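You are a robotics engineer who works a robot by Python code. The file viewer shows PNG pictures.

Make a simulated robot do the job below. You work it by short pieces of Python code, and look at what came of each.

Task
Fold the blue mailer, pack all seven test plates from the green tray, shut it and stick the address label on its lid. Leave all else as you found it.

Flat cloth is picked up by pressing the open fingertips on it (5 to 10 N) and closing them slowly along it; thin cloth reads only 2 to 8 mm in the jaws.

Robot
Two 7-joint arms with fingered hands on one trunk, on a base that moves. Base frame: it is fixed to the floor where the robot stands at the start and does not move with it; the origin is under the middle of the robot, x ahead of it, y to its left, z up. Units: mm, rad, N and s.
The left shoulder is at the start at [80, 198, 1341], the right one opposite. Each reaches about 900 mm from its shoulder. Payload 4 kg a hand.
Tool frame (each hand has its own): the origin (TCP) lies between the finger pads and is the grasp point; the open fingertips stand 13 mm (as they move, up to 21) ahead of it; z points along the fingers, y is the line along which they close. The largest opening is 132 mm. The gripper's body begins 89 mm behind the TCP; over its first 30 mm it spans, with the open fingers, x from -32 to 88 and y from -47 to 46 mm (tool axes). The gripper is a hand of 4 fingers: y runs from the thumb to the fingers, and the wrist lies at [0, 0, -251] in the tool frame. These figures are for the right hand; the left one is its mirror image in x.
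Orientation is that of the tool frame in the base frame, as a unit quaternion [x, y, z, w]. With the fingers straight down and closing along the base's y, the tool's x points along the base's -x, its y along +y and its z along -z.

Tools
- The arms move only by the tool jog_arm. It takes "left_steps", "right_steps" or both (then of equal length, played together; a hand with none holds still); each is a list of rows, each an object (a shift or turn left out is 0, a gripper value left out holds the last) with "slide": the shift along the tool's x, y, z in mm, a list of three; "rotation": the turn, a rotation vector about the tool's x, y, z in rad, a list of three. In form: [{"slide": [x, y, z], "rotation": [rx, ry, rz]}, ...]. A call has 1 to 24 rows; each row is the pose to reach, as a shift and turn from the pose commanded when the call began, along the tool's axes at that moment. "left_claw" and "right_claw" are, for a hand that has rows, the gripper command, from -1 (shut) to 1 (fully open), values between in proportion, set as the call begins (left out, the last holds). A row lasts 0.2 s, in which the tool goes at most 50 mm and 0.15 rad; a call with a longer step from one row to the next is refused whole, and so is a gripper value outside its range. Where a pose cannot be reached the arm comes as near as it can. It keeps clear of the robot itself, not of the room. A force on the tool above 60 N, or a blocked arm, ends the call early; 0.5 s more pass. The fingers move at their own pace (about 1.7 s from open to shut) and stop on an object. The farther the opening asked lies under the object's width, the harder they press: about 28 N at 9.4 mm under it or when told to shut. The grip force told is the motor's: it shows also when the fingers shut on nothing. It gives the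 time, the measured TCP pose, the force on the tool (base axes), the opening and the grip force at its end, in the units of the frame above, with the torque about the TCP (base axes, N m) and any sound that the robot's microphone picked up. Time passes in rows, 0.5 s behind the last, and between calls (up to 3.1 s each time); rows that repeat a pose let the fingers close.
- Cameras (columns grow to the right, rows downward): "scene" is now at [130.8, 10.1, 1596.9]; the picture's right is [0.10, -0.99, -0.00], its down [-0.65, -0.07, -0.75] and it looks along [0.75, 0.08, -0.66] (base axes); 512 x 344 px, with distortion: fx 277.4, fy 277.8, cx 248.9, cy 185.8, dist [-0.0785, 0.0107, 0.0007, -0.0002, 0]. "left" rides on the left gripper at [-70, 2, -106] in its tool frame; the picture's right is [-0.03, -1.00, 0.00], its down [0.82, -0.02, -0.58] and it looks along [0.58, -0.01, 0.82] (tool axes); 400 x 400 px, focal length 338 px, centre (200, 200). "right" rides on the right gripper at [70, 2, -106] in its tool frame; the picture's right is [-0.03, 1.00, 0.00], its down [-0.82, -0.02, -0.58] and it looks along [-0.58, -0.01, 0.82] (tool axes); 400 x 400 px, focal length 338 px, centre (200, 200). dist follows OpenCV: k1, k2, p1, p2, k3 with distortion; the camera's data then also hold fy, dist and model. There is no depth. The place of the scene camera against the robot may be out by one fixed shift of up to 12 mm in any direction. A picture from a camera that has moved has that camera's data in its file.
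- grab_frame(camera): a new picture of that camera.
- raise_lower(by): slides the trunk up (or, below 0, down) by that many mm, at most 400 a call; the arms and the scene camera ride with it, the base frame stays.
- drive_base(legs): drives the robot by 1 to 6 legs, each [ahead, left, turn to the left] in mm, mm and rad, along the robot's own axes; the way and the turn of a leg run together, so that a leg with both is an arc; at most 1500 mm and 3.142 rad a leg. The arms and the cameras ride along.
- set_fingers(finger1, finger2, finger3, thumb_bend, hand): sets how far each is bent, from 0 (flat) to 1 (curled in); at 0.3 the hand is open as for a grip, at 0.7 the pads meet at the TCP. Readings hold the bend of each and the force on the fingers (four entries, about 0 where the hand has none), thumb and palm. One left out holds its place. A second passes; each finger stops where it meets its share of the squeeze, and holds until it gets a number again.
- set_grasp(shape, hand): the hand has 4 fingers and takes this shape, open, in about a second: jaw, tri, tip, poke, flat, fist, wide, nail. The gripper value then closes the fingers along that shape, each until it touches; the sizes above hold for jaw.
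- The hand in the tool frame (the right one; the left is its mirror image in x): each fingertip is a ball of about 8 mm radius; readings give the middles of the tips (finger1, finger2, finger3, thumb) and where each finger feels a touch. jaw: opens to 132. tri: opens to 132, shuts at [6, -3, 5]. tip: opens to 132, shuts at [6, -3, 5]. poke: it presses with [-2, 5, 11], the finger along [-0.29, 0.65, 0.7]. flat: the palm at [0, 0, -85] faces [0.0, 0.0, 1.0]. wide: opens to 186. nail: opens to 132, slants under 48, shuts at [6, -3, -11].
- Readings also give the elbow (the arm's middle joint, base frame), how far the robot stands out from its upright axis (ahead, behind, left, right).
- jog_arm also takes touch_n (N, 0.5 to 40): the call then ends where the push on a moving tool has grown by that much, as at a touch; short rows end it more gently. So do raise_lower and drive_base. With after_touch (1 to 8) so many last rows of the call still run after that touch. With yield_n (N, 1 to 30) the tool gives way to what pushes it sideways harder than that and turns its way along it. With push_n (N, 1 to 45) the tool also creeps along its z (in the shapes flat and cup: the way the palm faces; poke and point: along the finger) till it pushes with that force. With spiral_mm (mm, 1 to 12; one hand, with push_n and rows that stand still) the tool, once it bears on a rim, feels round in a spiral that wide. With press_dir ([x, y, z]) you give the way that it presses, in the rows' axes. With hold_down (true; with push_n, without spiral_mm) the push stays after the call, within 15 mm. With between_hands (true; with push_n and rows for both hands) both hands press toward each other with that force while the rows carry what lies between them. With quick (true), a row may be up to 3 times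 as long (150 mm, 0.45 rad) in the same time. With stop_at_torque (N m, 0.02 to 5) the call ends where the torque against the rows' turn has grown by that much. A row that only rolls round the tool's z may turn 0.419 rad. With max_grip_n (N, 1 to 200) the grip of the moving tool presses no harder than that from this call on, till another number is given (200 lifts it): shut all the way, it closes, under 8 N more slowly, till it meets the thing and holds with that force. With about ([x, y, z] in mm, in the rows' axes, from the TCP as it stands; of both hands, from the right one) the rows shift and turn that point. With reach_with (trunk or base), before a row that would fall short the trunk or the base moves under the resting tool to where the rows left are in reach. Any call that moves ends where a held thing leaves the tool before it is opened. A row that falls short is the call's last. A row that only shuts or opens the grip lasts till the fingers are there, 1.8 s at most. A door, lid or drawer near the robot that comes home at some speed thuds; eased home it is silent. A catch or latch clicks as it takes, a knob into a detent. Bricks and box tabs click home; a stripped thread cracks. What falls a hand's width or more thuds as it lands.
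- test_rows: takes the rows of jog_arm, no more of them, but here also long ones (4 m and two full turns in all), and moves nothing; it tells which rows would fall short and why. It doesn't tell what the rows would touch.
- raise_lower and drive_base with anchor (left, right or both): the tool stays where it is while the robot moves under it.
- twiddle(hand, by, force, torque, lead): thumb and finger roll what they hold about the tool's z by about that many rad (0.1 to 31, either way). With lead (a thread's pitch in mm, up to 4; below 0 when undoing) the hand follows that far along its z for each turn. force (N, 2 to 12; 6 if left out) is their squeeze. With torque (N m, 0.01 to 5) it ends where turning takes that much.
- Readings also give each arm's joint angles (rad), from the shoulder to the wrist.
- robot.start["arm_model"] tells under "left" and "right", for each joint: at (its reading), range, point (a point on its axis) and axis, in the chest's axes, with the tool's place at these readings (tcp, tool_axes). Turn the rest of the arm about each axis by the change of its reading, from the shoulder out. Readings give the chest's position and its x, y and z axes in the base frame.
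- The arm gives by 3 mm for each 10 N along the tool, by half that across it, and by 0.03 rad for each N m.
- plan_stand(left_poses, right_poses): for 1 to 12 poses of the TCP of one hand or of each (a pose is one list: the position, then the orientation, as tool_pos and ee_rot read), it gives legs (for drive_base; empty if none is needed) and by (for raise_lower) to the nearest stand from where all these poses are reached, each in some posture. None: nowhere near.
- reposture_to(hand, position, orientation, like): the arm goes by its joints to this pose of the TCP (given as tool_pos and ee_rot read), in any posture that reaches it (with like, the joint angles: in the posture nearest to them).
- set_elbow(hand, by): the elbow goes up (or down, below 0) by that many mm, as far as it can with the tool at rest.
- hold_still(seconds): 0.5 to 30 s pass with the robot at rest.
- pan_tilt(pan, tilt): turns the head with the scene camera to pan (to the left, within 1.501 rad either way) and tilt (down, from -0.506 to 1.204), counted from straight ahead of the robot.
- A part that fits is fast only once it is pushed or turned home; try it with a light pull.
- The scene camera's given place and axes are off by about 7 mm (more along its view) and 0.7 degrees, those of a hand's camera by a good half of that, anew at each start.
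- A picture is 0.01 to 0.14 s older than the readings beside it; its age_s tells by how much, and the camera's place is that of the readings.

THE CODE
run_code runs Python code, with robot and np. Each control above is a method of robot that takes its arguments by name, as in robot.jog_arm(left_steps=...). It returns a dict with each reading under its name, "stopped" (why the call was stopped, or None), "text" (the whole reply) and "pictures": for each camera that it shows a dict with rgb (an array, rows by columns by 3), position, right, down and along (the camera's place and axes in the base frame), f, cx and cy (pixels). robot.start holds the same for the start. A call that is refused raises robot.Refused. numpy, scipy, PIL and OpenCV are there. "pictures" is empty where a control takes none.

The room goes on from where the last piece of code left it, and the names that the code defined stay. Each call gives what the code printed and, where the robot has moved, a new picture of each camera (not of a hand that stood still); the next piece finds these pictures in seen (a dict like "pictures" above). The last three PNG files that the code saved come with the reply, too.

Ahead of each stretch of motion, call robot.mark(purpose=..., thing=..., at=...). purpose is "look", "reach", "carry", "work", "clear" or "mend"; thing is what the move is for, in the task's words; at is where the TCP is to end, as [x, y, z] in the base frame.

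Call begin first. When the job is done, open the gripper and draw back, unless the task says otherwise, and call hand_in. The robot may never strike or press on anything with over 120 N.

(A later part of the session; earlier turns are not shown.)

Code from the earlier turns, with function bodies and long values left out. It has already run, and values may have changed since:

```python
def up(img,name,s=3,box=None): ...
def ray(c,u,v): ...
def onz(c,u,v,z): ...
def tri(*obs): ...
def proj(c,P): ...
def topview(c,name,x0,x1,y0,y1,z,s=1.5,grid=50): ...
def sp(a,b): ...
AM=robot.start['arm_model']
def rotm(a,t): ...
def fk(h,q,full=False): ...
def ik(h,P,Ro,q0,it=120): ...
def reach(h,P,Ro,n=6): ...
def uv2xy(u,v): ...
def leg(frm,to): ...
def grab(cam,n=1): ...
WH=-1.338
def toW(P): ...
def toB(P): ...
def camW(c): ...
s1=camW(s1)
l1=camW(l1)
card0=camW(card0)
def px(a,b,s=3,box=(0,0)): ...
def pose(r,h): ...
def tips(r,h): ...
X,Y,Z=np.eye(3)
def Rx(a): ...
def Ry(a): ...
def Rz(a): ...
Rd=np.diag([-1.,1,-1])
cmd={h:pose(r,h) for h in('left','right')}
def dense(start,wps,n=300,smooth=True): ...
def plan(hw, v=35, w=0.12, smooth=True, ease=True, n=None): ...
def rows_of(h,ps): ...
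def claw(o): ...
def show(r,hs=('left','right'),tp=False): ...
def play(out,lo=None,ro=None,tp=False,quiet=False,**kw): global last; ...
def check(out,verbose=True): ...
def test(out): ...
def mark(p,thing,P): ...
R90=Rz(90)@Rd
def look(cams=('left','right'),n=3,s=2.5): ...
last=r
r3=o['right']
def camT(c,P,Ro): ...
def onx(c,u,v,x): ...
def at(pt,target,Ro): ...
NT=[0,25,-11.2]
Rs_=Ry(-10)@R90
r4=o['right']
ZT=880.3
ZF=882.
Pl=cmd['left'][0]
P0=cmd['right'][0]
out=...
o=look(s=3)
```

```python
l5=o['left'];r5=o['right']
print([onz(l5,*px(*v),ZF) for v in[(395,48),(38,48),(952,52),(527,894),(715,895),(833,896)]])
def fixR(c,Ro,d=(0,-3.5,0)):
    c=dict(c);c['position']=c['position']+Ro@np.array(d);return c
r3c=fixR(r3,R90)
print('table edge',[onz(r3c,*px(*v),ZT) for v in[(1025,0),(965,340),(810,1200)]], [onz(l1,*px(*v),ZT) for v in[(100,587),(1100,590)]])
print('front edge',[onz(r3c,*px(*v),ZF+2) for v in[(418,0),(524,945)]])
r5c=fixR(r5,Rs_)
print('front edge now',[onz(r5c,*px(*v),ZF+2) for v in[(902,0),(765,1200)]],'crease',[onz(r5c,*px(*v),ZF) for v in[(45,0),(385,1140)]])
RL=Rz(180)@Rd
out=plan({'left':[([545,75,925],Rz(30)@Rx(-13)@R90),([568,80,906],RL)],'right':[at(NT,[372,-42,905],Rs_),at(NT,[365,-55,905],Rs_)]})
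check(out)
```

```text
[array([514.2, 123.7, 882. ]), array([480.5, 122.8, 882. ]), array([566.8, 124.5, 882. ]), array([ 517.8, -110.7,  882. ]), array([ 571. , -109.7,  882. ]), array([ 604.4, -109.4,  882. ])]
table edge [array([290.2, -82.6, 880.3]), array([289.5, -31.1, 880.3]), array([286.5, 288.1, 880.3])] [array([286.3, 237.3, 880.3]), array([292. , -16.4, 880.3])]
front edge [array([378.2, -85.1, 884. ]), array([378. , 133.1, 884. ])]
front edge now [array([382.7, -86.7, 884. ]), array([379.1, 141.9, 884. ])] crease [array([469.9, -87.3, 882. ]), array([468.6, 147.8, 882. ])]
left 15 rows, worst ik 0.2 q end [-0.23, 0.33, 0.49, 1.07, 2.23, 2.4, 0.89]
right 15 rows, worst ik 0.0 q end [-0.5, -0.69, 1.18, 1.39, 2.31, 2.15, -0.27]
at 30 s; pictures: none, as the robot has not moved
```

```python
mark('mend','blue mailer (take hold to draw it over the table edge)',[568,80,895])
out=plan({'left':[([545,75,925],Rz(30)@Rx(-13)@R90),([568,80,903],RL)],'right':[at(NT,[372,-42,903],Rs_),at(NT,[363,-55,903],Rs_)]})
r=play(out,lo=132,tp=True)
out=plan({'left':[([568,80,888],None)]},v=3,ease=False)
r=play(out,touch_n=10,tp=True)
```

```text
left P [566.8  80.4 902.9] dP [-1.2  0.4 -0.1] dR0.005 F [-0.4 -0.5  0.3] open 130.9 grip 0.1 ff [0.1, 0.1, 0.0, 0.1, 0.1, 0.1] q [-0.23, 0.32, 0.48, 1.08, 2.22, 2.4, 0.89]
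   tips [[548.9, 5.9, 897.8], [584.1, 6.4, 897.0], [585.3, 153.8, 897.9], [548.2, 154.0, 897.3]] bend [0.3, 0.3, 0.3, 0.31]
right P [390.4 -54.  896.5] dP [0.8 1.  0.2] dR0.004 F [0.1 0.3 0.4] open 106.9 grip 0.0 ff [0.0, 0.1, 0.0, 0.0, 0.0, 0.0] q [-0.5, -0.69, 1.17, 1.4, 2.31, 2.15, -0.26]
   tips [[363.6, -71.7, 901.5], [364.2, -36.1, 901.1], [481.8, -36.7, 918.4], [483.5, -72.5, 921.2]] bend [0.64, 0.64, 0.1, 0.29]
  > left joints allow a turn about the tool's z of: [4.189, -2.094]
  > right joints allow a turn about the tool's z of: [3.491, -2.793]
STOPPED: stopped in row 5 (left hand): the force on the tool changed by as much as was asked; the commanded pose now lies on the row's line, as far along as the tool got
left P [568.   79.  896.1] dP [0. 0. 0.] dR0.000 F [-0.1  0.8  4.6] open 132.1 grip 0.1 ff [1.2, 1.2, 0.4, 0.0, 1.4, 0.1] q [-0.23, 0.32, 0.46, 1.08, 2.26, 2.37, 0.91]
   tips [[550.8, 5.4, 890.3], [585.5, 5.2, 890.8], [586.7, 152.3, 890.7], [549.8, 153.2, 889.3]] bend [0.3, 0.3, 0.3, 0.3]
  > left_touch: [[-17.6, 73.3, 12.4], [18.2, 73.7, 11.6], [17.7, -74.0, 11.4], [-17.4, -75.2, 12.7]]
  > left joints allow a turn about the tool's z of: [4.189, -2.094]
  > stopped in row 5 (left hand): the force on the tool changed by as much as was asked; the commanded pose now lies on the row's line, as far along as the tool got
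at 35 s; pictures: scene, right, left
```

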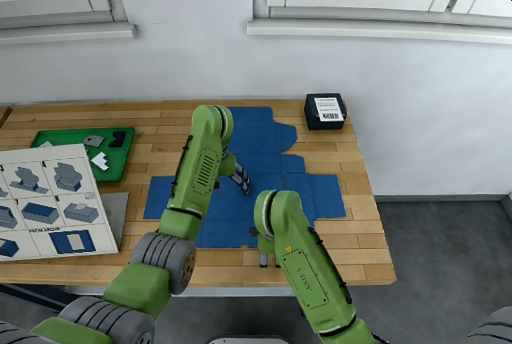

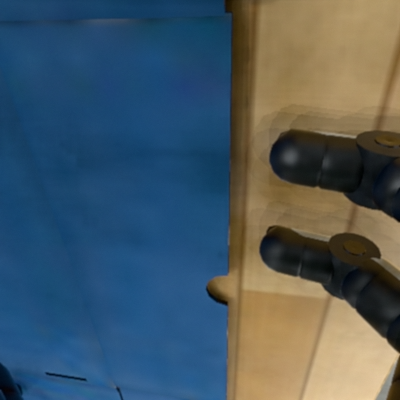

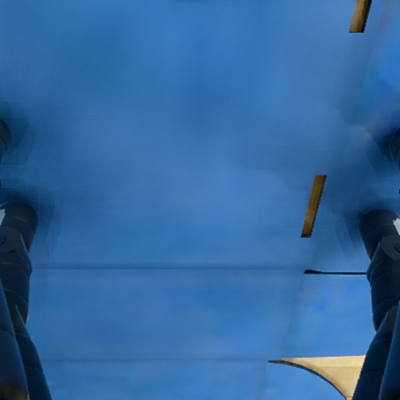

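```python
mark('work','blue mailer (draw it over the table edge)',[371,80,895])
r=play({'left':[cmd['left']]*3},push_n=8,hold_down=True,tp=True)
def sync(r):
    global last
    last=r
    for h in('left','right'): cmd[h]=pose(r,h)
r=robot.drive_base(legs=[[-197,0,0]]);sync(r);show(r,tp=True);print(toW(r['robot x, y, heading'][:2]+[0]),r['robot x, y, heading'][2]-WH)
o=look(('scene','left','right'))
```

```text
left P [567.9  79.7 894.6] dP [0. 0. 0.] dR0.000 F [-0.6 -0.5  6.7] open 131.5 grip 0.0 ff [1.3, 1.9, 1.8, 0.0, 1.5, 0.1] q [-0.23, 0.33, 0.45, 1.08, 2.26, 2.36, 0.92]
   tips [[550.2, 5.8, 889.6], [584.4, 4.9, 889.0], [586.6, 153.1, 889.4], [549.8, 153.7, 889.9]] bend [0.3, 0.3, 0.3, 0.3]
  > left_touch: [[-17.8, 73.8, 12.1], [17.8, 74.2, 12.5], [17.5, -74.0, 12.8], [-18.7, -74.1, 11.8]]
  > left joints allow a turn about the tool's z of: [4.189, -2.094]
left P [371.2  80.5 893.2] dP [0. 0. 0.] dR0.000 F [ 1.  -0.5  4.8] open 131.3 grip 0.1 ff [0.0, 2.8, 2.9, 0.0, 0.0, 0.1] q [-0.23, 0.32, 0.45, 1.09, 2.26, 2.35, 0.92]
   tips [[353.4, 6.6, 887.9], [388.8, 5.8, 888.9], [390.0, 153.9, 888.3], [354.5, 154.5, 887.3]] bend [0.3, 0.29, 0.3, 0.31]
right P [191.6 -54.5 897.1] dP [0. 0. 0.] dR0.000 F [ 0.5 -0.9  0.2] open 106.9 grip 0.3 ff [0.0, 0.0, 0.0, 0.0, 0.0, 0.1] q [-0.5, -0.69, 1.17, 1.4, 2.31, 2.15, -0.27]
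   tips [[164.8, -72.1, 902.1], [165.5, -36.5, 901.7], [283.1, -37.1, 919.0], [284.7, -72.9, 921.8]] bend [0.64, 0.64, 0.1, 0.29]
  > left_touch: [-, [19.7, 80.2, 10.7], [17.9, -74.3, 10.9], -]
[-198.1   -2.8    0. ] -0.0020000000000000018
at 38 s; pictures: scene, right, left, scene_.png, left_.png, right_.png
```

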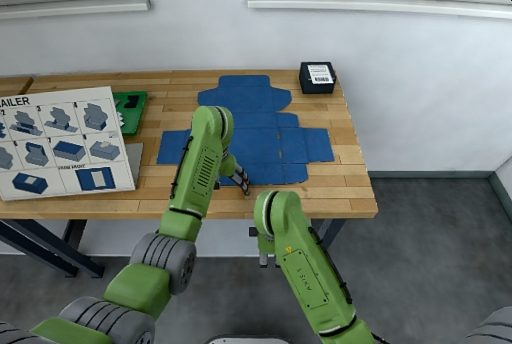

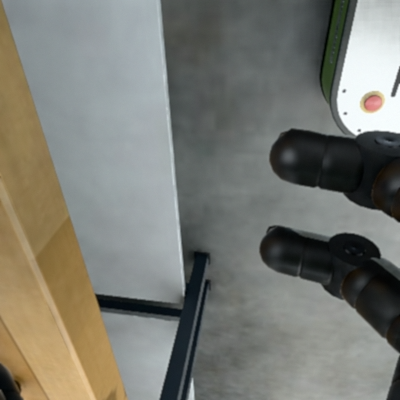

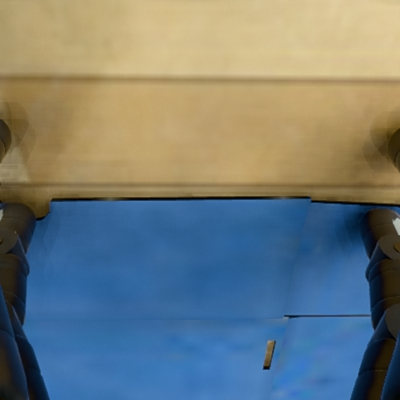

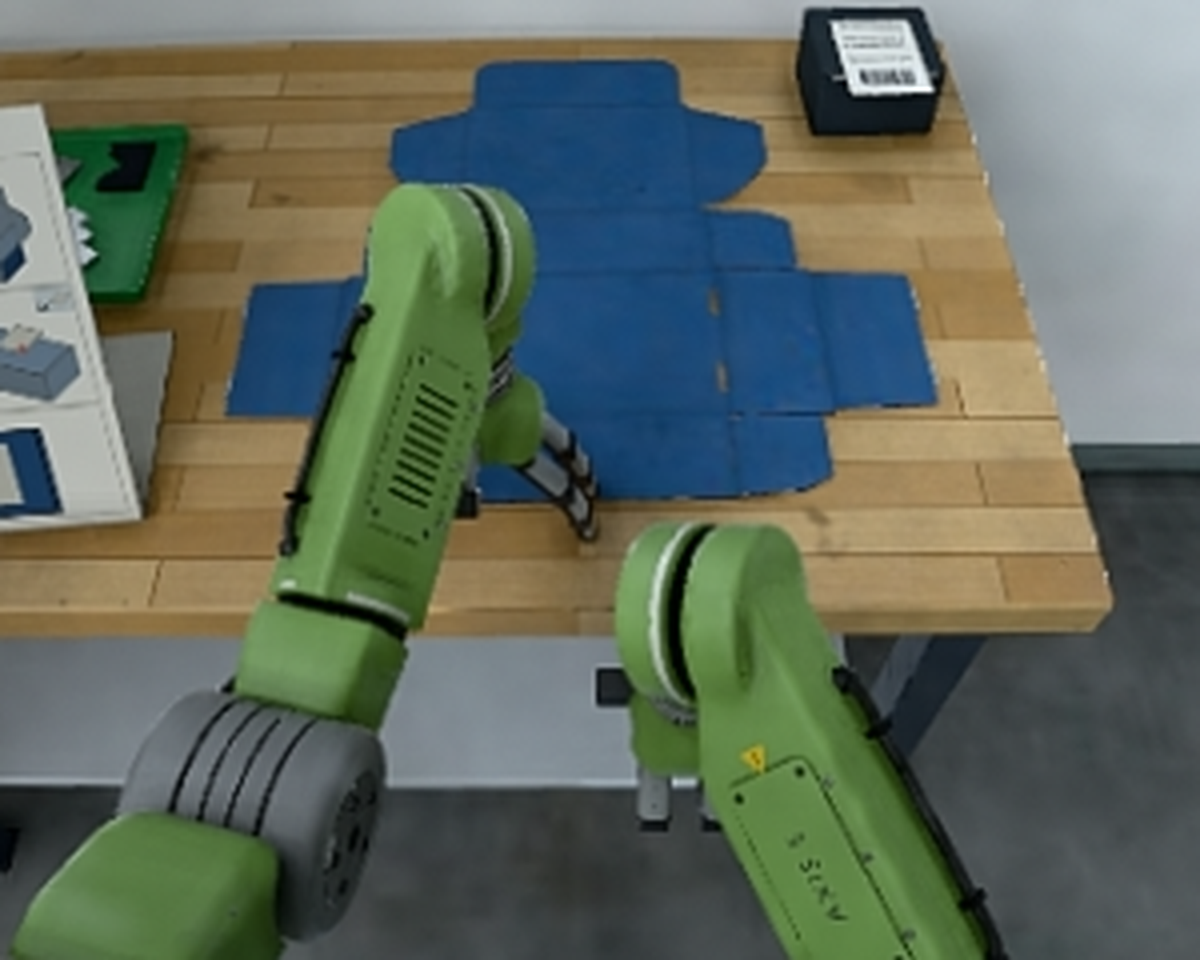

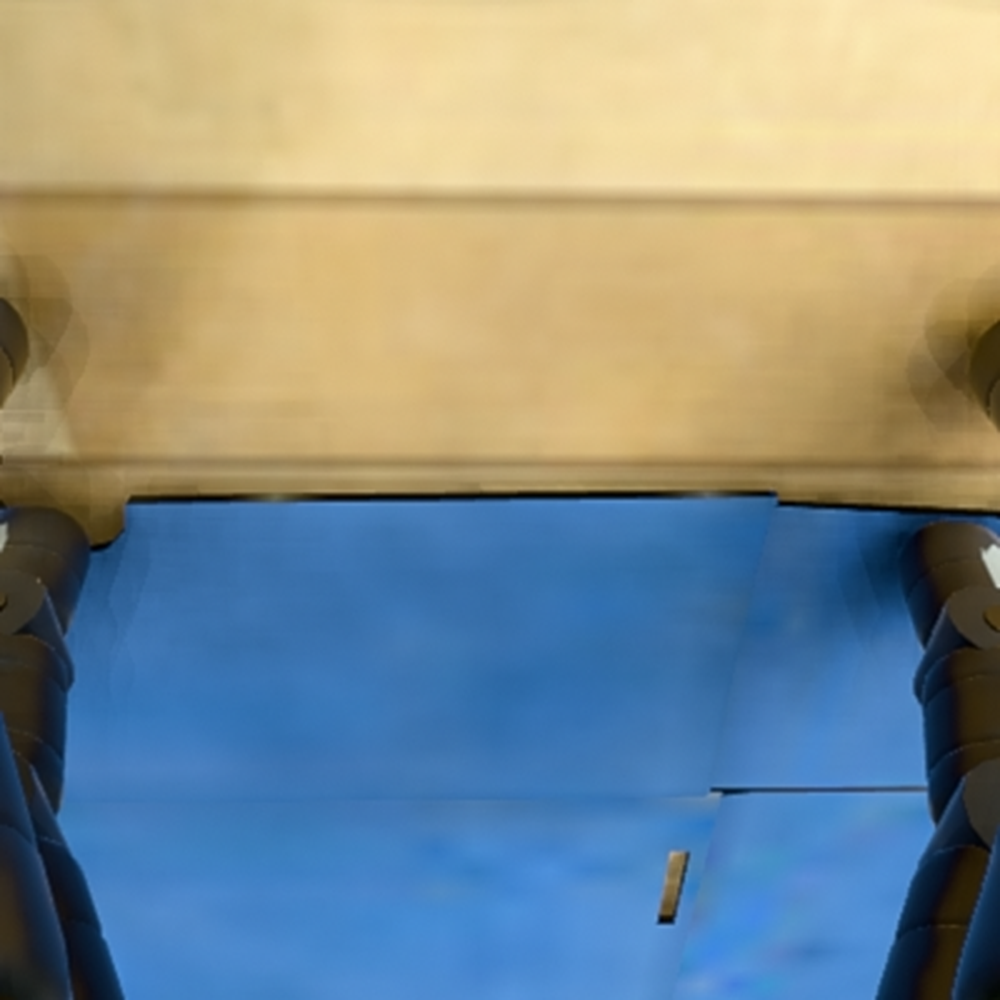

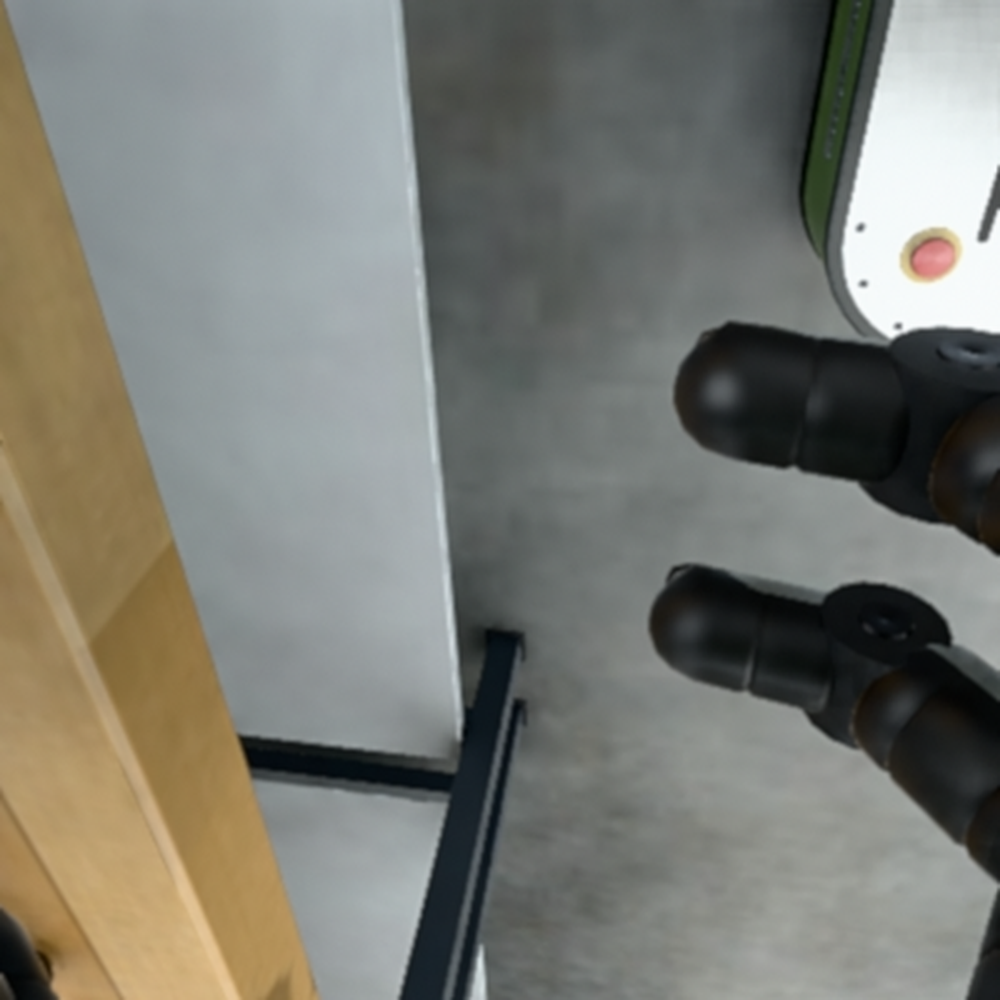

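```python
s2=o['scene'];l6=o['left']
print('blank',[onz(l6,*px(*v,s=2.5),ZF) for v in[(130,502),(777,494),(720,795),(679,852),(666,922)]])
topview(s2,'a.png',250,1000,-450,450,ZF,1.4,50)
print('card top right',tri((card0,*px(678,341,2)),(s1,*px(247,425)),(s2,*px(40,105,4,(100,60)))),'bottom',onz(s1,*px(352,755),ZT))
def side(e,psi=0,roll=0): return Rz(-psi)@Rx(90-e)@Rz(-90)@Rd@Rz(roll)
poses={'right':[('F0',[205,-385,868],side(0,10,90)),('F1',[290,-385,935],side(10,10,90)),('B0',[485,-388,868],side(0,10,-90)),('B1',[405,-388,935],side(5,0,0)),('S0',[346,-465,868],side(10,0,0)),('S1',[346,-410,945],side(20)),('pinch',[346,-395,905],Rd),('pull',[437,-490,885],Ry(-30)@Rd)],
'left':[('pin',[355,-230,895],RL),('pin lean',[355,-230,895],Rx(-30)@RL),('pull0',[632,216,890],Ry(-30)@RL),('pull1',[435,-74,890],Ry(-30)@RL)]}
for bx,by,zc in [(-40,-300,1340),(-40,-300,1240),(-40,-300,1190),(-90,-300,1190),(-60,-220,1240),(-60,-220,1190)]:
    print(bx,by,zc,[(n,int(reach(h,np.array(P)-[bx,by,zc],Ro,5) is not None)) for h in poses for n,P,Ro in poses[h]])
```

```text
blank [array([384.3,  18. , 882. ]), array([380.5, 127.3, 882. ]), array([463.9, 132.2, 882. ]), array([486.8, 126.2, 882. ]), array([519.4, 127.6, 882. ])]
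card top right (array([ 523.8,  363.2, 1139.8]), [4.7, 3.2, 3.1]) bottom [368.9 344.8 880.3]
-40 -300 1340 [('F0', 0), ('F1', 1), ('B0', 1), ('B1', 0), ('S0', 1), ('S1', 0), ('pinch', 1), ('pull', 1), ('pin', 1), ('pin lean', 1), ('pull0', 1), ('pull1', 1)]
-40 -300 1240 [('F0', 0), ('F1', 1), ('B0', 1), ('B1', 0), ('S0', 0), ('S1', 1), ('pinch', 0), ('pull', 1), ('pin', 1), ('pin lean', 1), ('pull0', 1), ('pull1', 1)]
-40 -300 1190 [('F0', 0), ('F1', 1), ('B0', 1), ('B1', 1), ('S0', 0), ('S1', 0), ('pinch', 0), ('pull', 1), ('pin', 0), ('pin lean', 1), ('pull0', 1), ('pull1', 1)]
-90 -300 1190 [('F0', 1), ('F1', 1), ('B0', 1), ('B1', 0), ('S0', 0), ('S1', 1), ('pinch', 0), ('pull', 1), ('pin', 0), ('pin lean', 1), ('pull0', 1), ('pull1', 1)]
-60 -220 1240 [('F0', 0), ('F1', 0), ('B0', 1), ('B1', 0), ('S0', 0), ('S1', 0), ('pinch', 0), ('pull', 1), ('pin', 1), ('pin lean', 1), ('pull0', 1), ('pull1', 1)]
-60 -220 1190 [('F0', 0), ('F1', 0), ('B0', 1), ('B1', 0), ('S0', 0), ('S1', 0), ('pinch', 0), ('pull', 1), ('pin', 0), ('pin lean', 1), ('pull0', 1), ('pull1', 1)]
at 38 s; pictures: a.png
```

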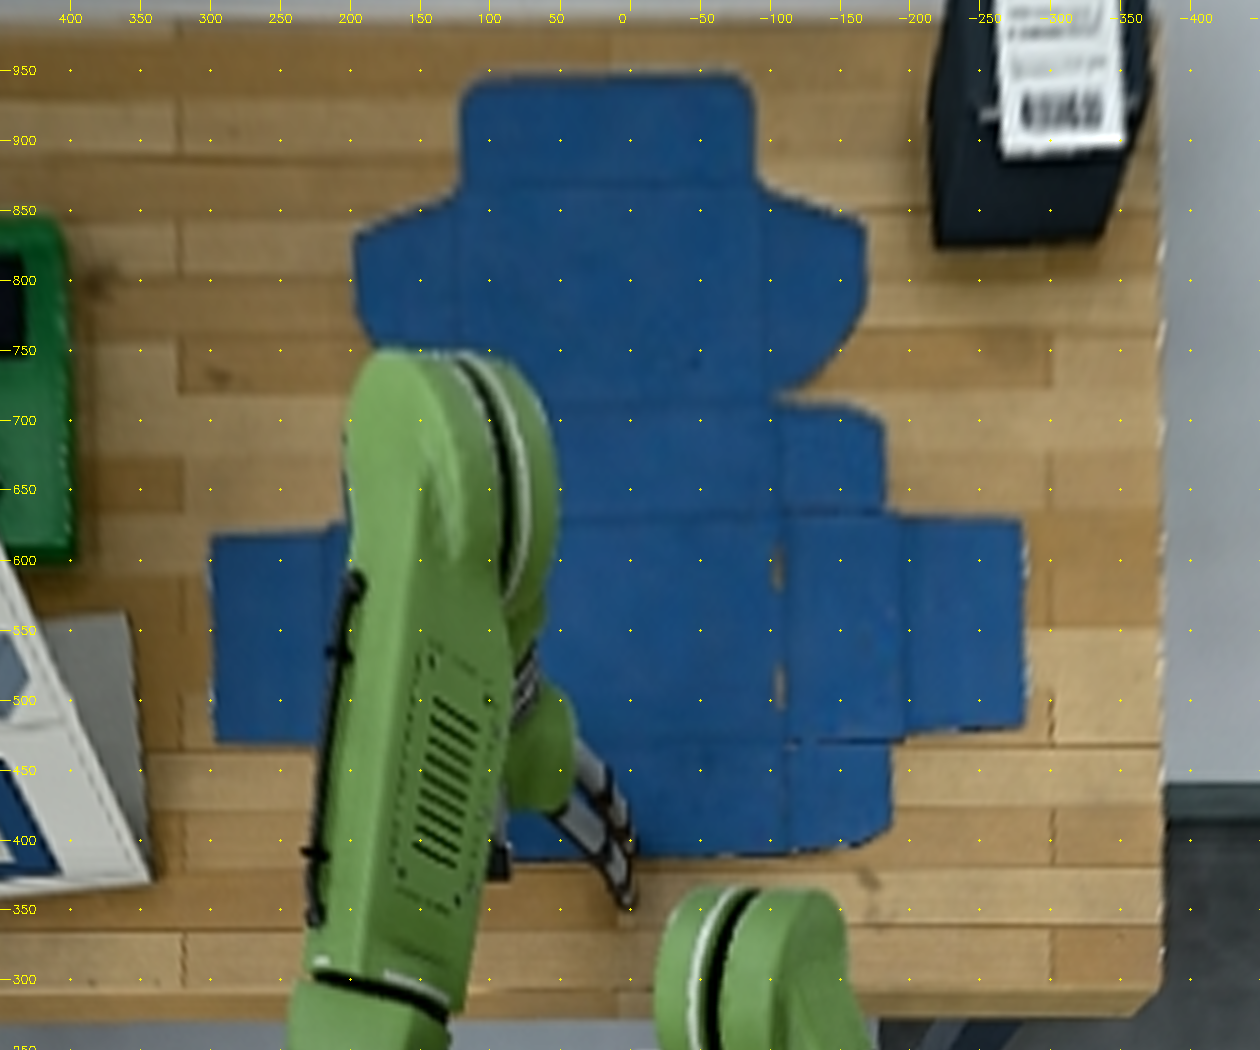

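```python
def sub1(w,a,b):
    a=a-w*(w@a);b=b-w*(w@b);return np.arctan2(w@np.cross(a,b),a@b)
def wrap(a): return (a+np.pi)%(2*np.pi)-np.pi
def unit(v): v=np.array(v,float);return v/np.linalg.norm(v)
GE={}
for h in('left','right'):
    m=AM[h];pt=np.array(m['point']);ax=np.array([unit(a) for a in m['axis']]);Rt=np.array(m['tool_axes']).T
    wc=pt[5];e1=unit([wc[0]-pt[1][0],wc[1]-pt[1][1],0])
    v=[pt[2]-pt[1],pt[3]-pt[2],wc-pt[3]]
    GE[h]=dict(pt=pt,ax=ax,Rt=Rt,e1=e1,L=[np.hypot(a@e1,a[2]) for a in v],a0=[np.arctan2(a[2],a@e1) for a in v],sg=np.sign(ax[1]@np.cross(e1,Z)),at=np.array(m['at']),rg=np.array(m['range']),wl=np.linalg.norm(np.array(m['tcp'])-wc))
def allik(h,P,Ro,step=0.06):
    g=GE[h];ax=g['ax'];wc=np.array(P,float)-g['wl']*Ro[:,2];d=wc-g['pt'][1];rho=np.hypot(d[0],d[1]);sols=[]
    q1=g['at'][0]+sub1(ax[0],g['e1'],np.array([d[0],d[1],0]))
    if not g['rg'][0,0]<q1<g['rg'][0,1]: return np.zeros((0,7))
    L=g['L']
    for ph in np.arange(-1.7,1.5,step):
        ex,ez=rho-L[2]*np.cos(ph),d[2]-L[2]*np.sin(ph);rr=np.hypot(ex,ez)
        c=(rr**2-L[0]**2-L[1]**2)/(2*L[0]*L[1])
        if abs(c)>1: continue
        for s in(1,-1):
            b=s*np.arccos(c);a1=np.arctan2(ez,ex)-np.arctan2(L[1]*np.sin(b),L[0]+L[1]*np.cos(b));a2=a1+b
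            d1,d2,d3=wrap(a1-g['a0'][0]),wrap(a2-g['a0'][1]),wrap(ph-g['a0'][2])
            q=np.array([q1,g['at'][1]+g['sg']*d1,g['at'][2]+g['sg']*wrap(d2-d1),g['at'][3]+g['sg']*wrap(d3-d2),0,0,0])
            if ((q[1:4]<g['rg'][1:4,0])|(q[1:4]>g['rg'][1:4,1])).any(): continue
            R4=rotm(ax[0],q1-g['at'][0])@rotm(ax[1],g['sg']*d3)
            M=R4.T@Ro@g['Rt'].T;t=M@ax[6];w1,w2,p_=ax[4],ax[5],ax[6];cc=w1@w2
            al=(cc*(w2@p_)-w1@t)/(cc*cc-1);be=(cc*(w1@t)-w2@p_)/(cc*cc-1);g2=(1-al*al-be*be-2*al*be*cc)/(1-cc*cc)
            if g2<0: continue
            for s2_ in(1,-1):
                z=al*w1+be*w2+s2_*np.sqrt(g2)*np.cross(w1,w2)
                t6=sub1(w2,p_,z);t5=sub1(w1,z,t);Rr=(rotm(w1,t5)@rotm(w2,t6)).T@M
                xx=unit(np.cross(p_,[1,0.3,0]));t7=sub1(p_,xx,Rr@xx)
                qq=q.copy();qq[4:]=wrap(g['at'][4:]+[t5,t6,t7])
                if (np.abs(qq[4:])<g['rg'][4:,1]).all(): sols.append(qq)
    return np.array(sols).reshape(-1,7)
def margin(h,S): rg=GE[h]['rg'];return np.minimum(S-rg[:,0],rg[:,1]-S).min(1)
def best(h,P,Ro,br=1):
    S=allik(h,P,Ro);S=S[np.sign(S[:,5])==br] if len(S) else S
    if not len(S): return None
    return S[np.argmax(margin(h,S))]
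q=best('right',[430,-165,-352],Rd);print(q,fk('right',q)[0])
np.set_printoptions(precision=2)
for br in(1,-1):
  print('branch',br)
  for e in(90,70,55,40,25,10):
    row=[]
    for psi in(-30,0,30,60,90):
        q=best('right',[450,-80,910-1300],side(e,psi,90 if e>0 else 0),br)
        row.append('   ---     ' if q is None else '%5.2f %5.2f'%(q[4],q[5]))
    print(e,' | '.join(row))
np.set_printoptions(precision=1)
```

```text
[-0.1 -0.6  1.6  1.1  2.   2.7  0.5] [ 430. -165. -352.]
branch 1
90  2.19  2.46 |  2.09  2.59 |  2.09  2.59 |  2.09  2.59 |  2.09  2.59
70  2.51  2.47 |  2.55  2.47 |  2.47  2.47 |  2.34  2.38 |  2.23  2.20
55  2.74  2.45 |  2.74  2.62 |  2.83  2.33 |  2.68  1.99 |  2.29  1.86
40    ---      |    ---      | -2.81  1.64 |    ---      |  2.26  1.45
25    ---      | -2.82  2.16 | -2.55  1.69 | -2.64  0.84 |  2.03  1.04
10    ---      | -2.70  2.46 | -2.28  1.72 | -2.03  0.67 |  1.56  0.90
branch -1
90  1.05 -2.59 |  0.95 -2.46 |  1.05 -2.59 |  1.05 -2.59 |  1.05 -2.59
70  1.41 -2.60 |  1.33 -2.47 |  1.36 -2.60 |  1.00 -2.38 |  0.64 -2.20
55  1.70 -2.68 |  1.57 -2.41 |  1.12 -1.86 |  0.85 -1.99 |  0.32 -1.86
40  1.93 -2.73 |  1.79 -2.37 |  1.37 -1.81 |  0.70 -1.10 | -0.05 -1.45
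25    ---      |  2.00 -2.34 |  1.64 -1.77 |  0.91 -0.90 | -0.55 -1.04
10    ---      |  2.21 -2.36 |  1.91 -1.72 |  1.46 -0.67 | -1.11 -0.90
at 38 s; pictures: none, as the robot has not moved
```

```python
mark('reach','blue mailer (far edges of the side panels)',[640,222,900])
out=plan({'left':[([385,95,935],Ry(-12)@RL)]})
r=play(out,lo=0,quiet=True)
def baseW(r=None):
    r=r or last;b=r['robot x, y, heading'];return np.r_[toW(b[:2]+[0])[:2],wrap(b[2]-WH)]
def drive_to(x,y,th=0,**kw):
    r=robot.drive_base(legs=[leg(baseW(),[x,y,th])],**kw);sync(r)
    print('base',baseW().round(3).tolist(),r['stopped']);return r
r=drive_to(-105,-220)
RLp=Rz(15)@Ry(-35)@RL;LT=[-18,0,5]
RRp=Ry(2)@R90
print(last['right_fingertips'],last['left_fingertips'])
RT=last['right_fingertips'][2]
out=plan({'left':[([520,60,935],Rz(8)@Ry(-24)@RL),at(LT,[640,224,903],RLp)],'right':[([420,-245,925],Ry(-4)@R90),at(RT,[644,-208,900],RRp)]})
check(out);t=test(out)
```

```text
base [-105.63, -223.151, 0.0] None
[[17.6, 25.6, -9.5], [-18.0, 24.9, -9.0], [-17.1, -93.9, -6.0], [18.7, -95.9, -8.5]] [[-18.7, 32.8, 6.1], [17.9, 27.6, 5.0], [17.9, -27.8, 4.1], [-17.9, -32.9, 4.8]]
left 13 rows, worst ik 8.2 q end [0.36, 0.92, -0.21, 0.93, 2.84, 1.21, 1.13]
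right 13 rows, worst ik 0.2 q end [-0.32, 1.14, -0.01, 0.27, 2.63, 1.72, -0.2]
left hand would fall short: row 13 (row 13: joint 5 at its end (1 is at the shoulder); short by 14.0 mm and 0.017 rad; another posture of the arm reaches the last pose; with reach_with the robot looks for a place from which the rows are in reach)
left fingertips at the last pose, as now bent (base frame): [[1037.0, 93.0, 903.0], [1055.0, 70.0, 924.0], [1096.0, 93.0, 924.0], [1086.0, 121.0, 904.0]]
right fingertips at the last pose, as now bent (base frame): [[580.0, 112.0, 907.0], [615.0, 120.0, 907.0], [642.0, 5.0, 898.0], [608.0, -5.0, 900.0]]
at 42 s; pictures: scene, right, left
```

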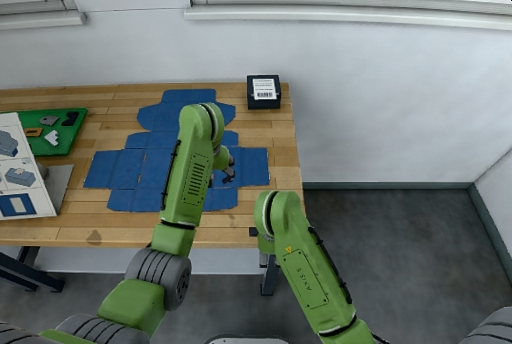

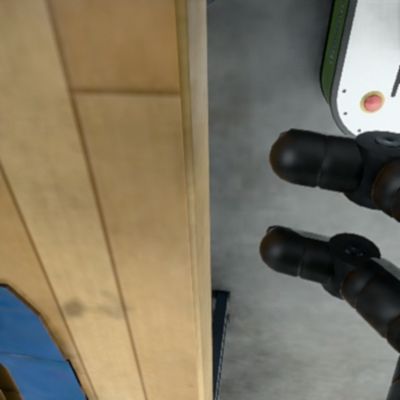

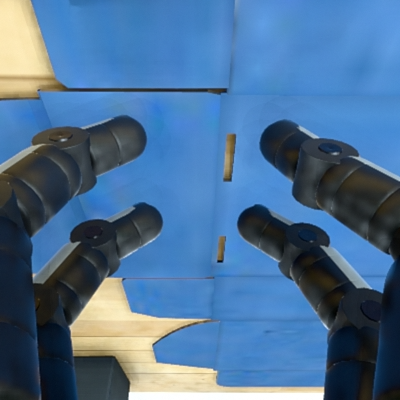

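```python
s3=camW(grab('scene',4));l7=camW(grab('left',2))
topview(s3,'a.png',250,1000,-500,400,ZF,1.4,50)
print([onz(l7,*v,ZF) for v in[(229,134),(228,181),(221,237),(219,262),(123,279),(42,91),(220,93),(215,277)]])
RLp=Rz(32)@Ry(-33)@RL
out=plan({'left':[([520,60,935],Rz(16)@Ry(-22)@RL),at(LT,[640,224,903],RLp)],'right':[([420,-245,925],Ry(-4)@R90),at(RT,[642,-208,900],RRp)]})
check(out);t=test(out)
```

```text
[array([ 488.9, -104.3,  882. ]), array([ 522. , -101.7,  882. ]), array([ 576.1, -101.5,  882. ]), array([ 607.9, -100.6,  882. ]), array([ 636.4, -177.6,  882. ]), array([ 468.1, -192. ,  882. ]), array([ 466.3, -110.6,  882. ]), array([ 630.3, -102.2,  882. ])]
left 13 rows, worst ik 0.1 q end [0.31, 0.88, 0.01, 0.69, 2.66, 1.2, 1.53]
right 13 rows, worst ik 0.2 q end [-0.32, 1.08, 0.06, 0.27, 2.61, 1.74, -0.22]
every row is in reach
left fingertips at the last pose, as now bent (base frame): [[1055.0, 100.0, 903.0], [1078.0, 80.0, 923.0], [1089.0, 91.0, 923.0], [1070.0, 116.0, 904.0]]
right fingertips at the last pose, as now bent (base frame): [[579.0, 114.0, 907.0], [614.0, 122.0, 907.0], [642.0, 7.0, 898.0], [607.0, -4.0, 900.0]]
at 43 s; pictures: scene, left, a.png
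```

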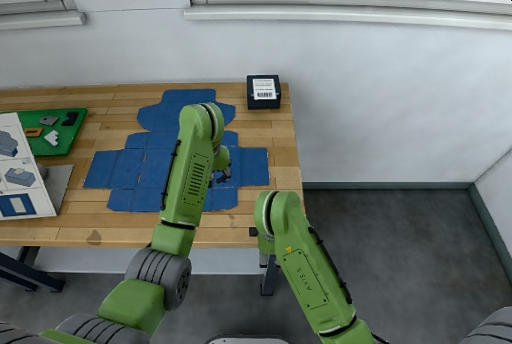

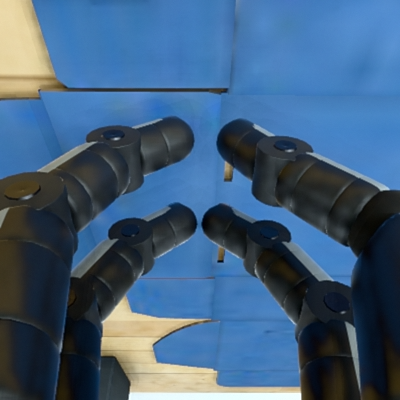

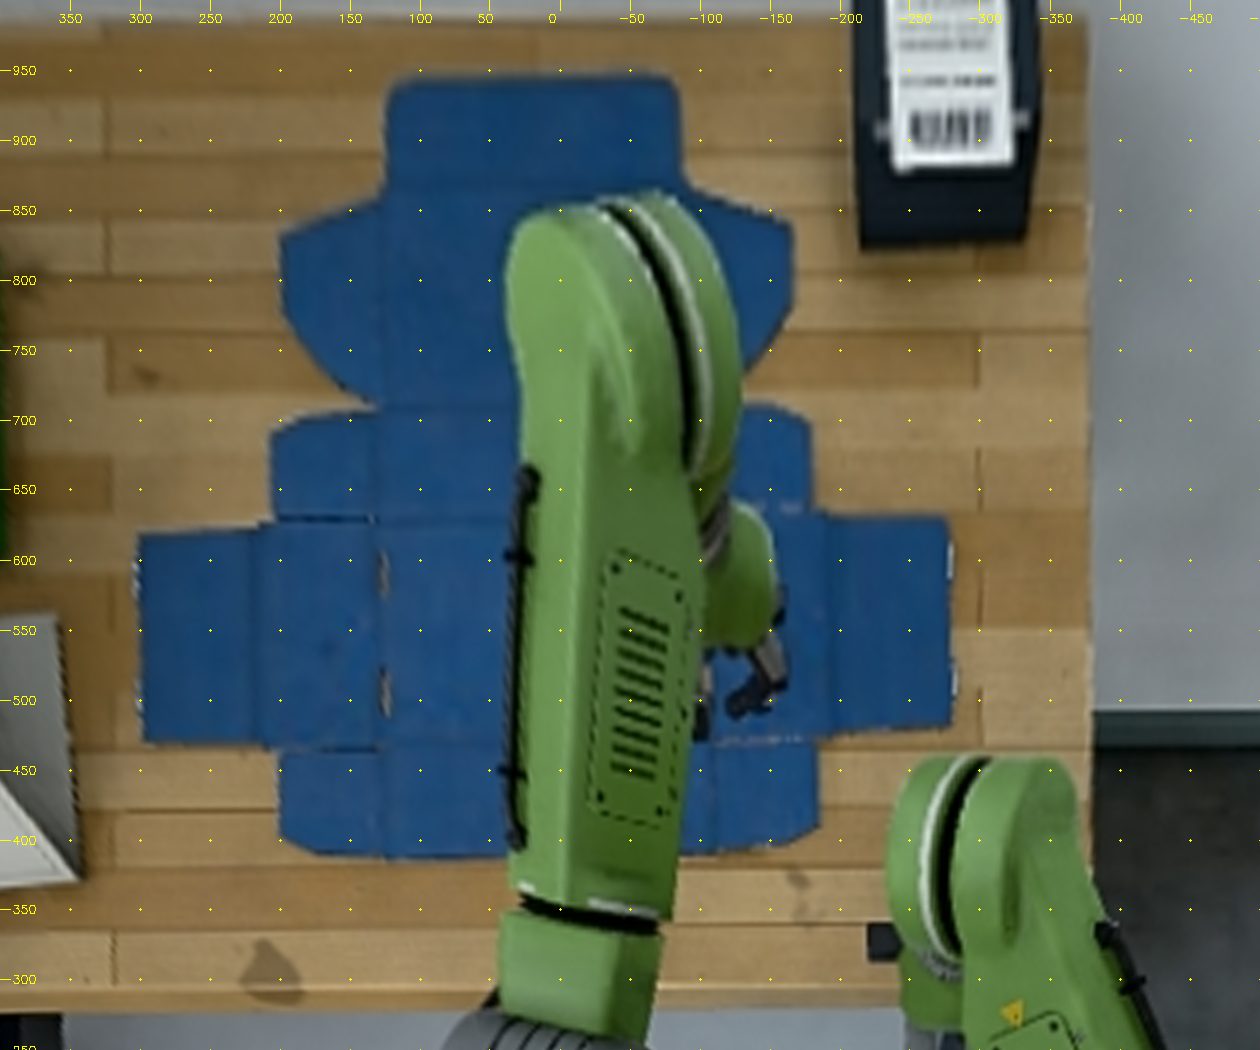

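```python
out=plan({'left':[([520,60,935],Rz(16)@Ry(-22)@RL),at(LT,[641,226,899],RLp)],'right':[([420,-245,925],Ry(-4)@R90),at(RT,[647,-203,897],RRp)]})
r=play(out,tp=True)
o=look()
```

```text
left P [651.9 234.2 913.6] dP [0.4 1.7 0.6] dR0.006 F [-0.4 -0.7 -0.3] open 0.2 grip 28.6 ff [0.0, 0.0, 0.1, 0.1, 0.0, 0.0] q [0.32, 0.84, 0.11, 0.63, 2.66, 1.2, 1.52]
   tips [[642.6, 225.5, 899.4], [669.5, 240.1, 919.9], [664.3, 247.8, 919.2], [637.4, 233.5, 900.5]] bend [0.72, 0.71, 0.71, 0.71]
right P [ 552.2 -217.3  893.5] dP [-0.8  2.8 -0.8] dR0.008 F [-0.2 -0.4 -0.5] open 106.9 grip 0.2 ff [0.1, 0.0, 0.0, 0.0, 0.0, 0.0] q [-0.33, 1.2, -0.04, 0.19, 2.66, 1.66, -0.17]
   tips [[526.8, -234.8, 904.0], [527.7, -199.2, 903.5], [646.3, -200.8, 895.8], [648.2, -236.7, 898.1]] bend [0.64, 0.64, 0.1, 0.29]
  > left joints allow a turn about the tool's z of: [4.538, -1.396]
  > right joints allow a turn about the tool's z of: [0.0, 0.0]
at 47 s; pictures: scene, right, left, left_.png, right_.png
```

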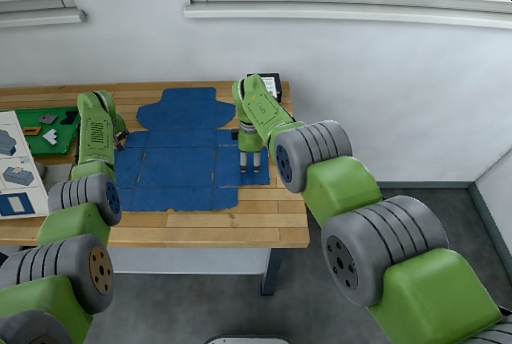

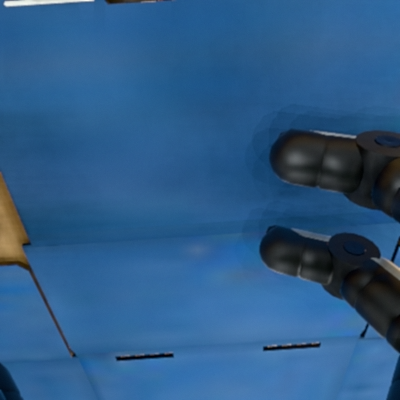

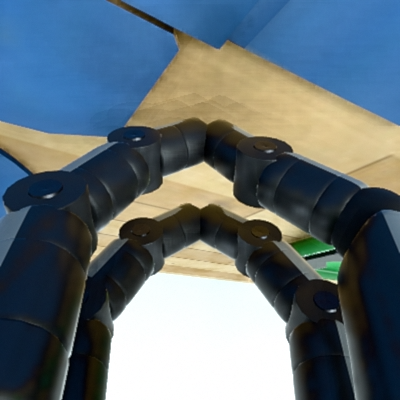

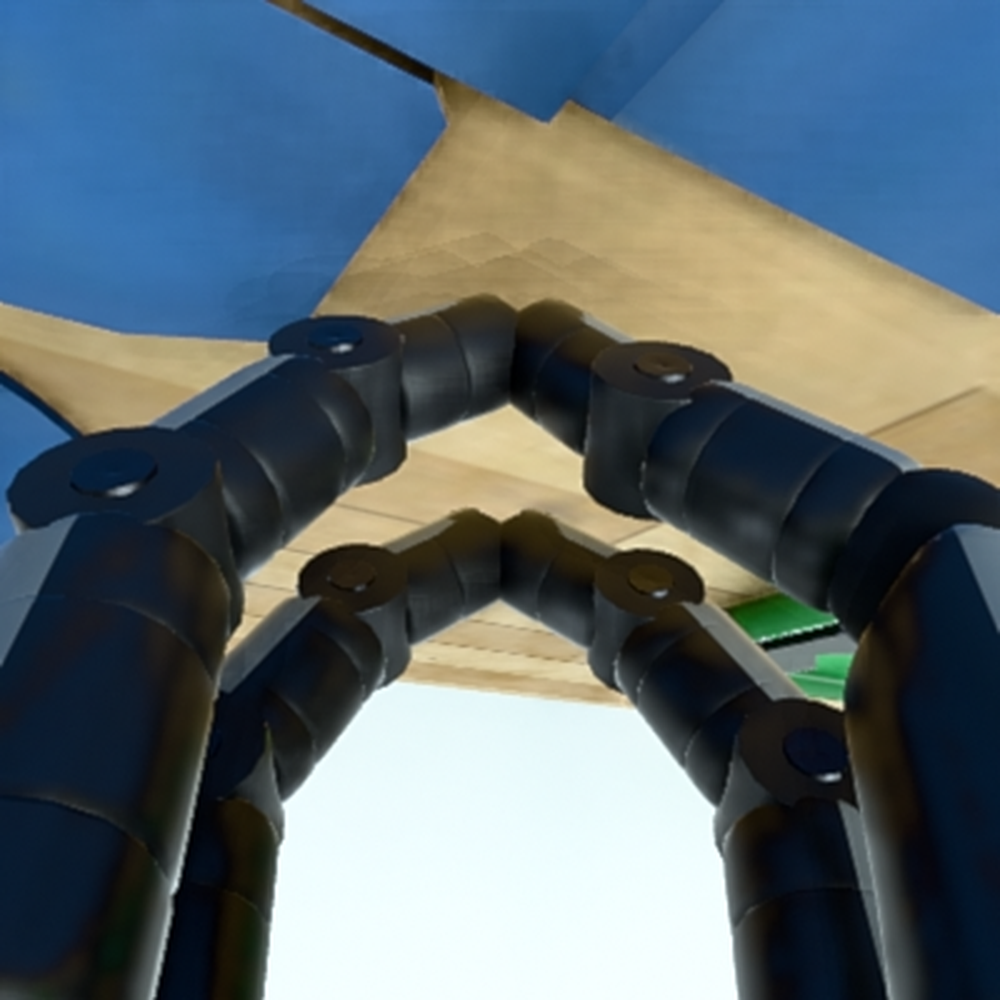

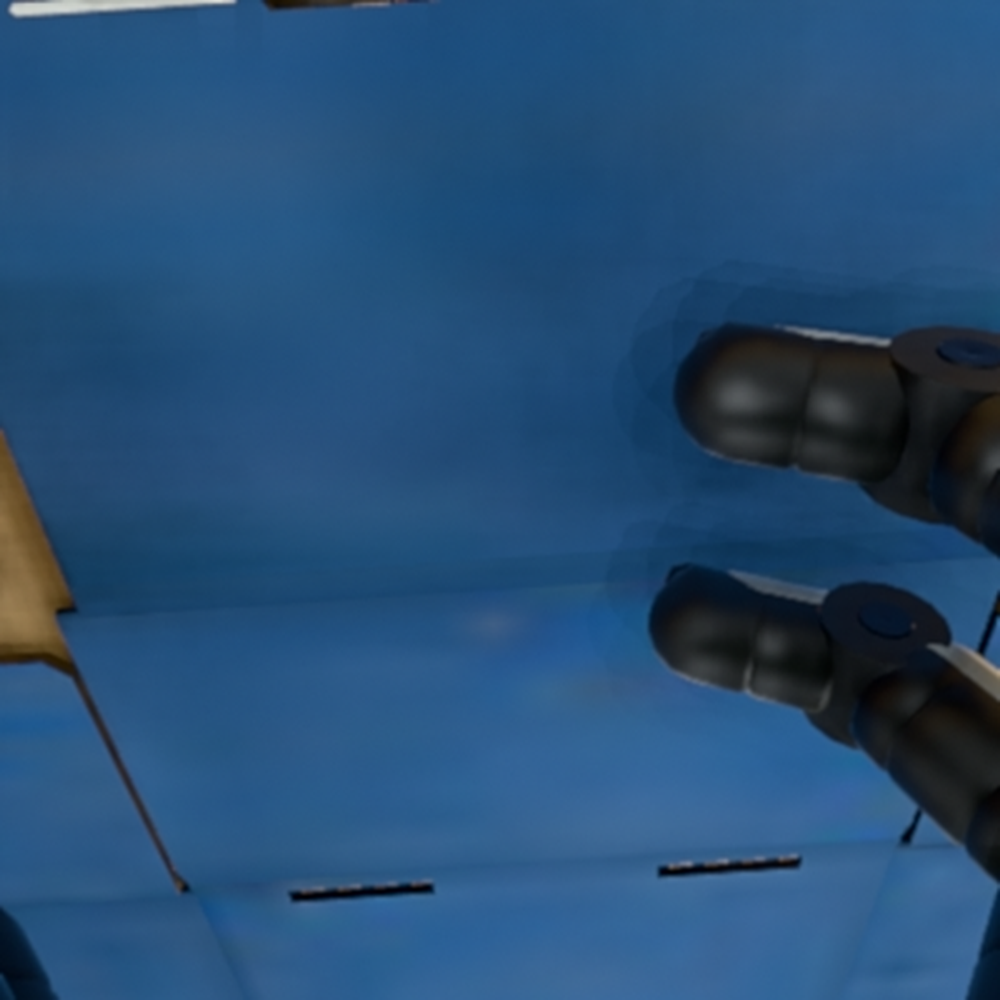

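```python
l8=o['left']
print([onz(l8,*px(*v,s=2.5),ZF) for v in[(435,72),(450,122),(315,315),(550,122),(568,100),(612,120),(1000,315),(720,0),(645,0)]])
r6=fixR(o['right'],RRp)
print([onz(r6,*px(*v,s=2.5),ZF) for v in[(57,612),(75,606),(0,428),(188,888),(292,893),(432,885),(660,867),(800,858),(905,843),(0,661)]])
out=plan({'left':[at(LT,[636,221,886],RLp)],'right':[at(RT,[643,-203,888.5],RRp)]},v=3,ease=False)
r=play(out,touch_n=3,tp=True)
```

```text
[array([619. , 202.8, 882. ]), array([624.3, 207.9, 882. ]), array([672.8, 209.7, 882. ]), array([617.4, 218. , 882. ]), array([613.6, 217.9, 882. ]), array([613. , 224.1, 882. ]), array([608.4, 303.4, 882. ]), array([594.5, 223.2, 882. ]), array([598.8, 216.7, 882. ])]
[array([ 637.4, -182.4,  882. ]), array([ 633.8, -183.6,  882. ]), array([ 633.5, -221.1,  882. ]), array([635.9, -90.2, 882. ]), array([611.1, -85.5, 882. ]), array([576.2, -85.8, 882. ]), array([519.1, -88.5, 882. ]), array([484.1, -89.3, 882. ]), array([458.8, -93.5, 882. ]), array([ 652.1, -170.6,  882. ])]
STOPPED: stopped in row 5 (left hand): the force on the tool changed by as much as was asked; the commanded pose now lies on the row's line, as far along as the tool got
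left P [649.6 230.2 904.6] dP [0. 0. 0.] dR0.000 F [ 0.3 -0.1  1.7] open 0.2 grip 27.7 ff [0.1, 0.1, 0.0, 0.1, 0.0, 0.0] q [0.31, 0.8, 0.15, 0.62, 2.66, 1.19, 1.53]
   tips [[640.4, 221.6, 890.3], [667.2, 236.1, 911.1], [662.0, 243.7, 910.3], [635.2, 229.6, 891.4]] bend [0.72, 0.71, 0.71, 0.71]
right P [ 552.8 -217.2  885.3] dP [0. 0. 0.] dR0.000 F [-0.6  0.1  0.6] open 106.9 grip 0.4 ff [0.0, 0.1, 0.3, 0.1, 0.0, 0.1] q [-0.33, 1.19, -0.09, 0.28, 2.64, 1.7, -0.18]
   tips [[527.5, -234.7, 895.7], [528.3, -199.1, 895.2], [646.9, -200.5, 888.0], [648.9, -236.3, 890.3]] bend [0.64, 0.64, 0.1, 0.29]
  > right_touch: [-, -, [-18.0, -94.9, 2.0], -]
  > left joints allow a turn about the tool's z of: [4.538, -1.396]
  > right joints allow a turn about the tool's z of: [3.142, -2.793]
  > stopped in row 5 (left hand): the force on the tool changed by as much as was asked; the commanded pose now lies on the row's line, as far along as the tool got
at 49 s; pictures: scene, right, left
```

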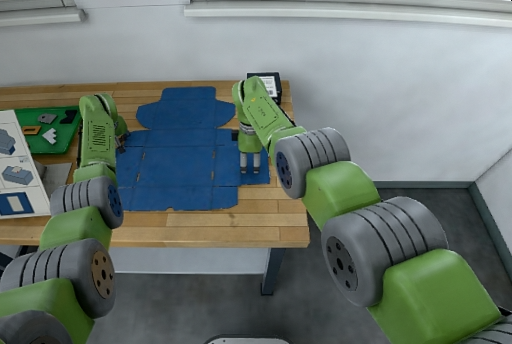

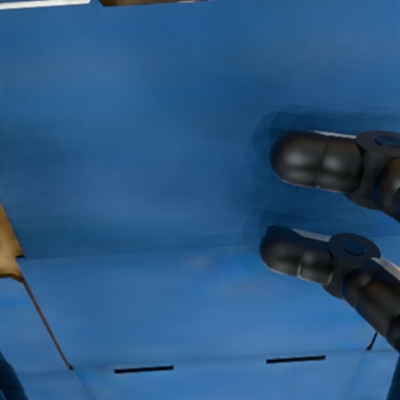

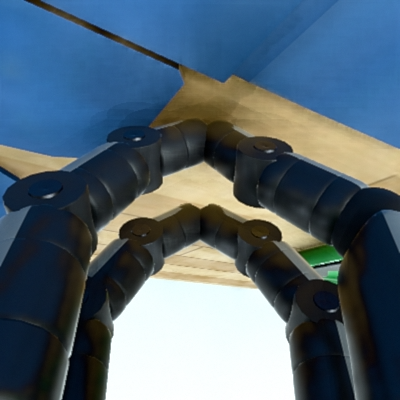

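```python
Pl,Pr=cmd['left'][0],cmd['right'][0]
dl=[(-20,-8),(-130,-30),(-162,-110),(-172,-312)];dr=[(-16,-2),(-131,-24),(-165,-104),(-176,-306)]
out=plan({'left':[(Pl+[a,b,-0.5],None) for a,b in dl],'right':[(Pr+[a,b,0],None) for a,b in dr]},v=21)
check(out)
mark('work','blue mailer (slide it to the table corner)',out['left'][-1][0])
r=play(out,tp=True)
o=look(('scene','left','right'))
topview(o['scene'],'scene_.png',150,900,-700,200,ZF,1.4,50)
```

```text
left 22 rows, worst ik 0.2 q end [-0.33, -0.06, 0.6, 1.38, 2.11, 1.86, 1.8]
right 22 rows, worst ik 0.2 q end [0.26, -0.33, 1.47, 0.52, 2.42, 2.11, -0.97]
left P [475.6 -83.1 905.9] dP [-2.1 -1.3  1.8] dR0.003 F [-0.1  0.5  3.7] open 0.2 grip 27.9 ff [0.1, 0.0, 0.0, 0.0, 0.0, 0.0] q [-0.33, -0.05, 0.58, 1.4, 2.11, 1.87, 1.79]
   tips [[465.2, -90.6, 893.1], [493.2, -77.3, 912.3], [487.9, -69.6, 911.6], [460.8, -82.5, 891.9]] bend [0.73, 0.71, 0.71, 0.7]
right P [ 373.2 -526.9  886.8] dP [-3.6 -3.7  1.5] dR0.004 F [-0.9 -0.1 -0.8] open 105.7 grip 0.1 ff [0.0, 0.0, 0.0, 0.0, 0.0, 0.0] q [0.26, -0.22, 1.12, 0.93, 2.25, 2.36, -1.14]
   tips [[347.9, -544.4, 897.3], [348.7, -508.8, 896.7], [467.3, -510.2, 889.3], [468.1, -546.3, 890.4]] bend [0.64, 0.64, 0.1, 0.31]
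  > left joints allow a turn about the tool's z of: [5.061, -1.222]
  > right joints allow a turn about the tool's z of: [4.538, -2.094]
at 54 s; pictures: scene, right, left, left_.png, right_.png, scene_.png
```

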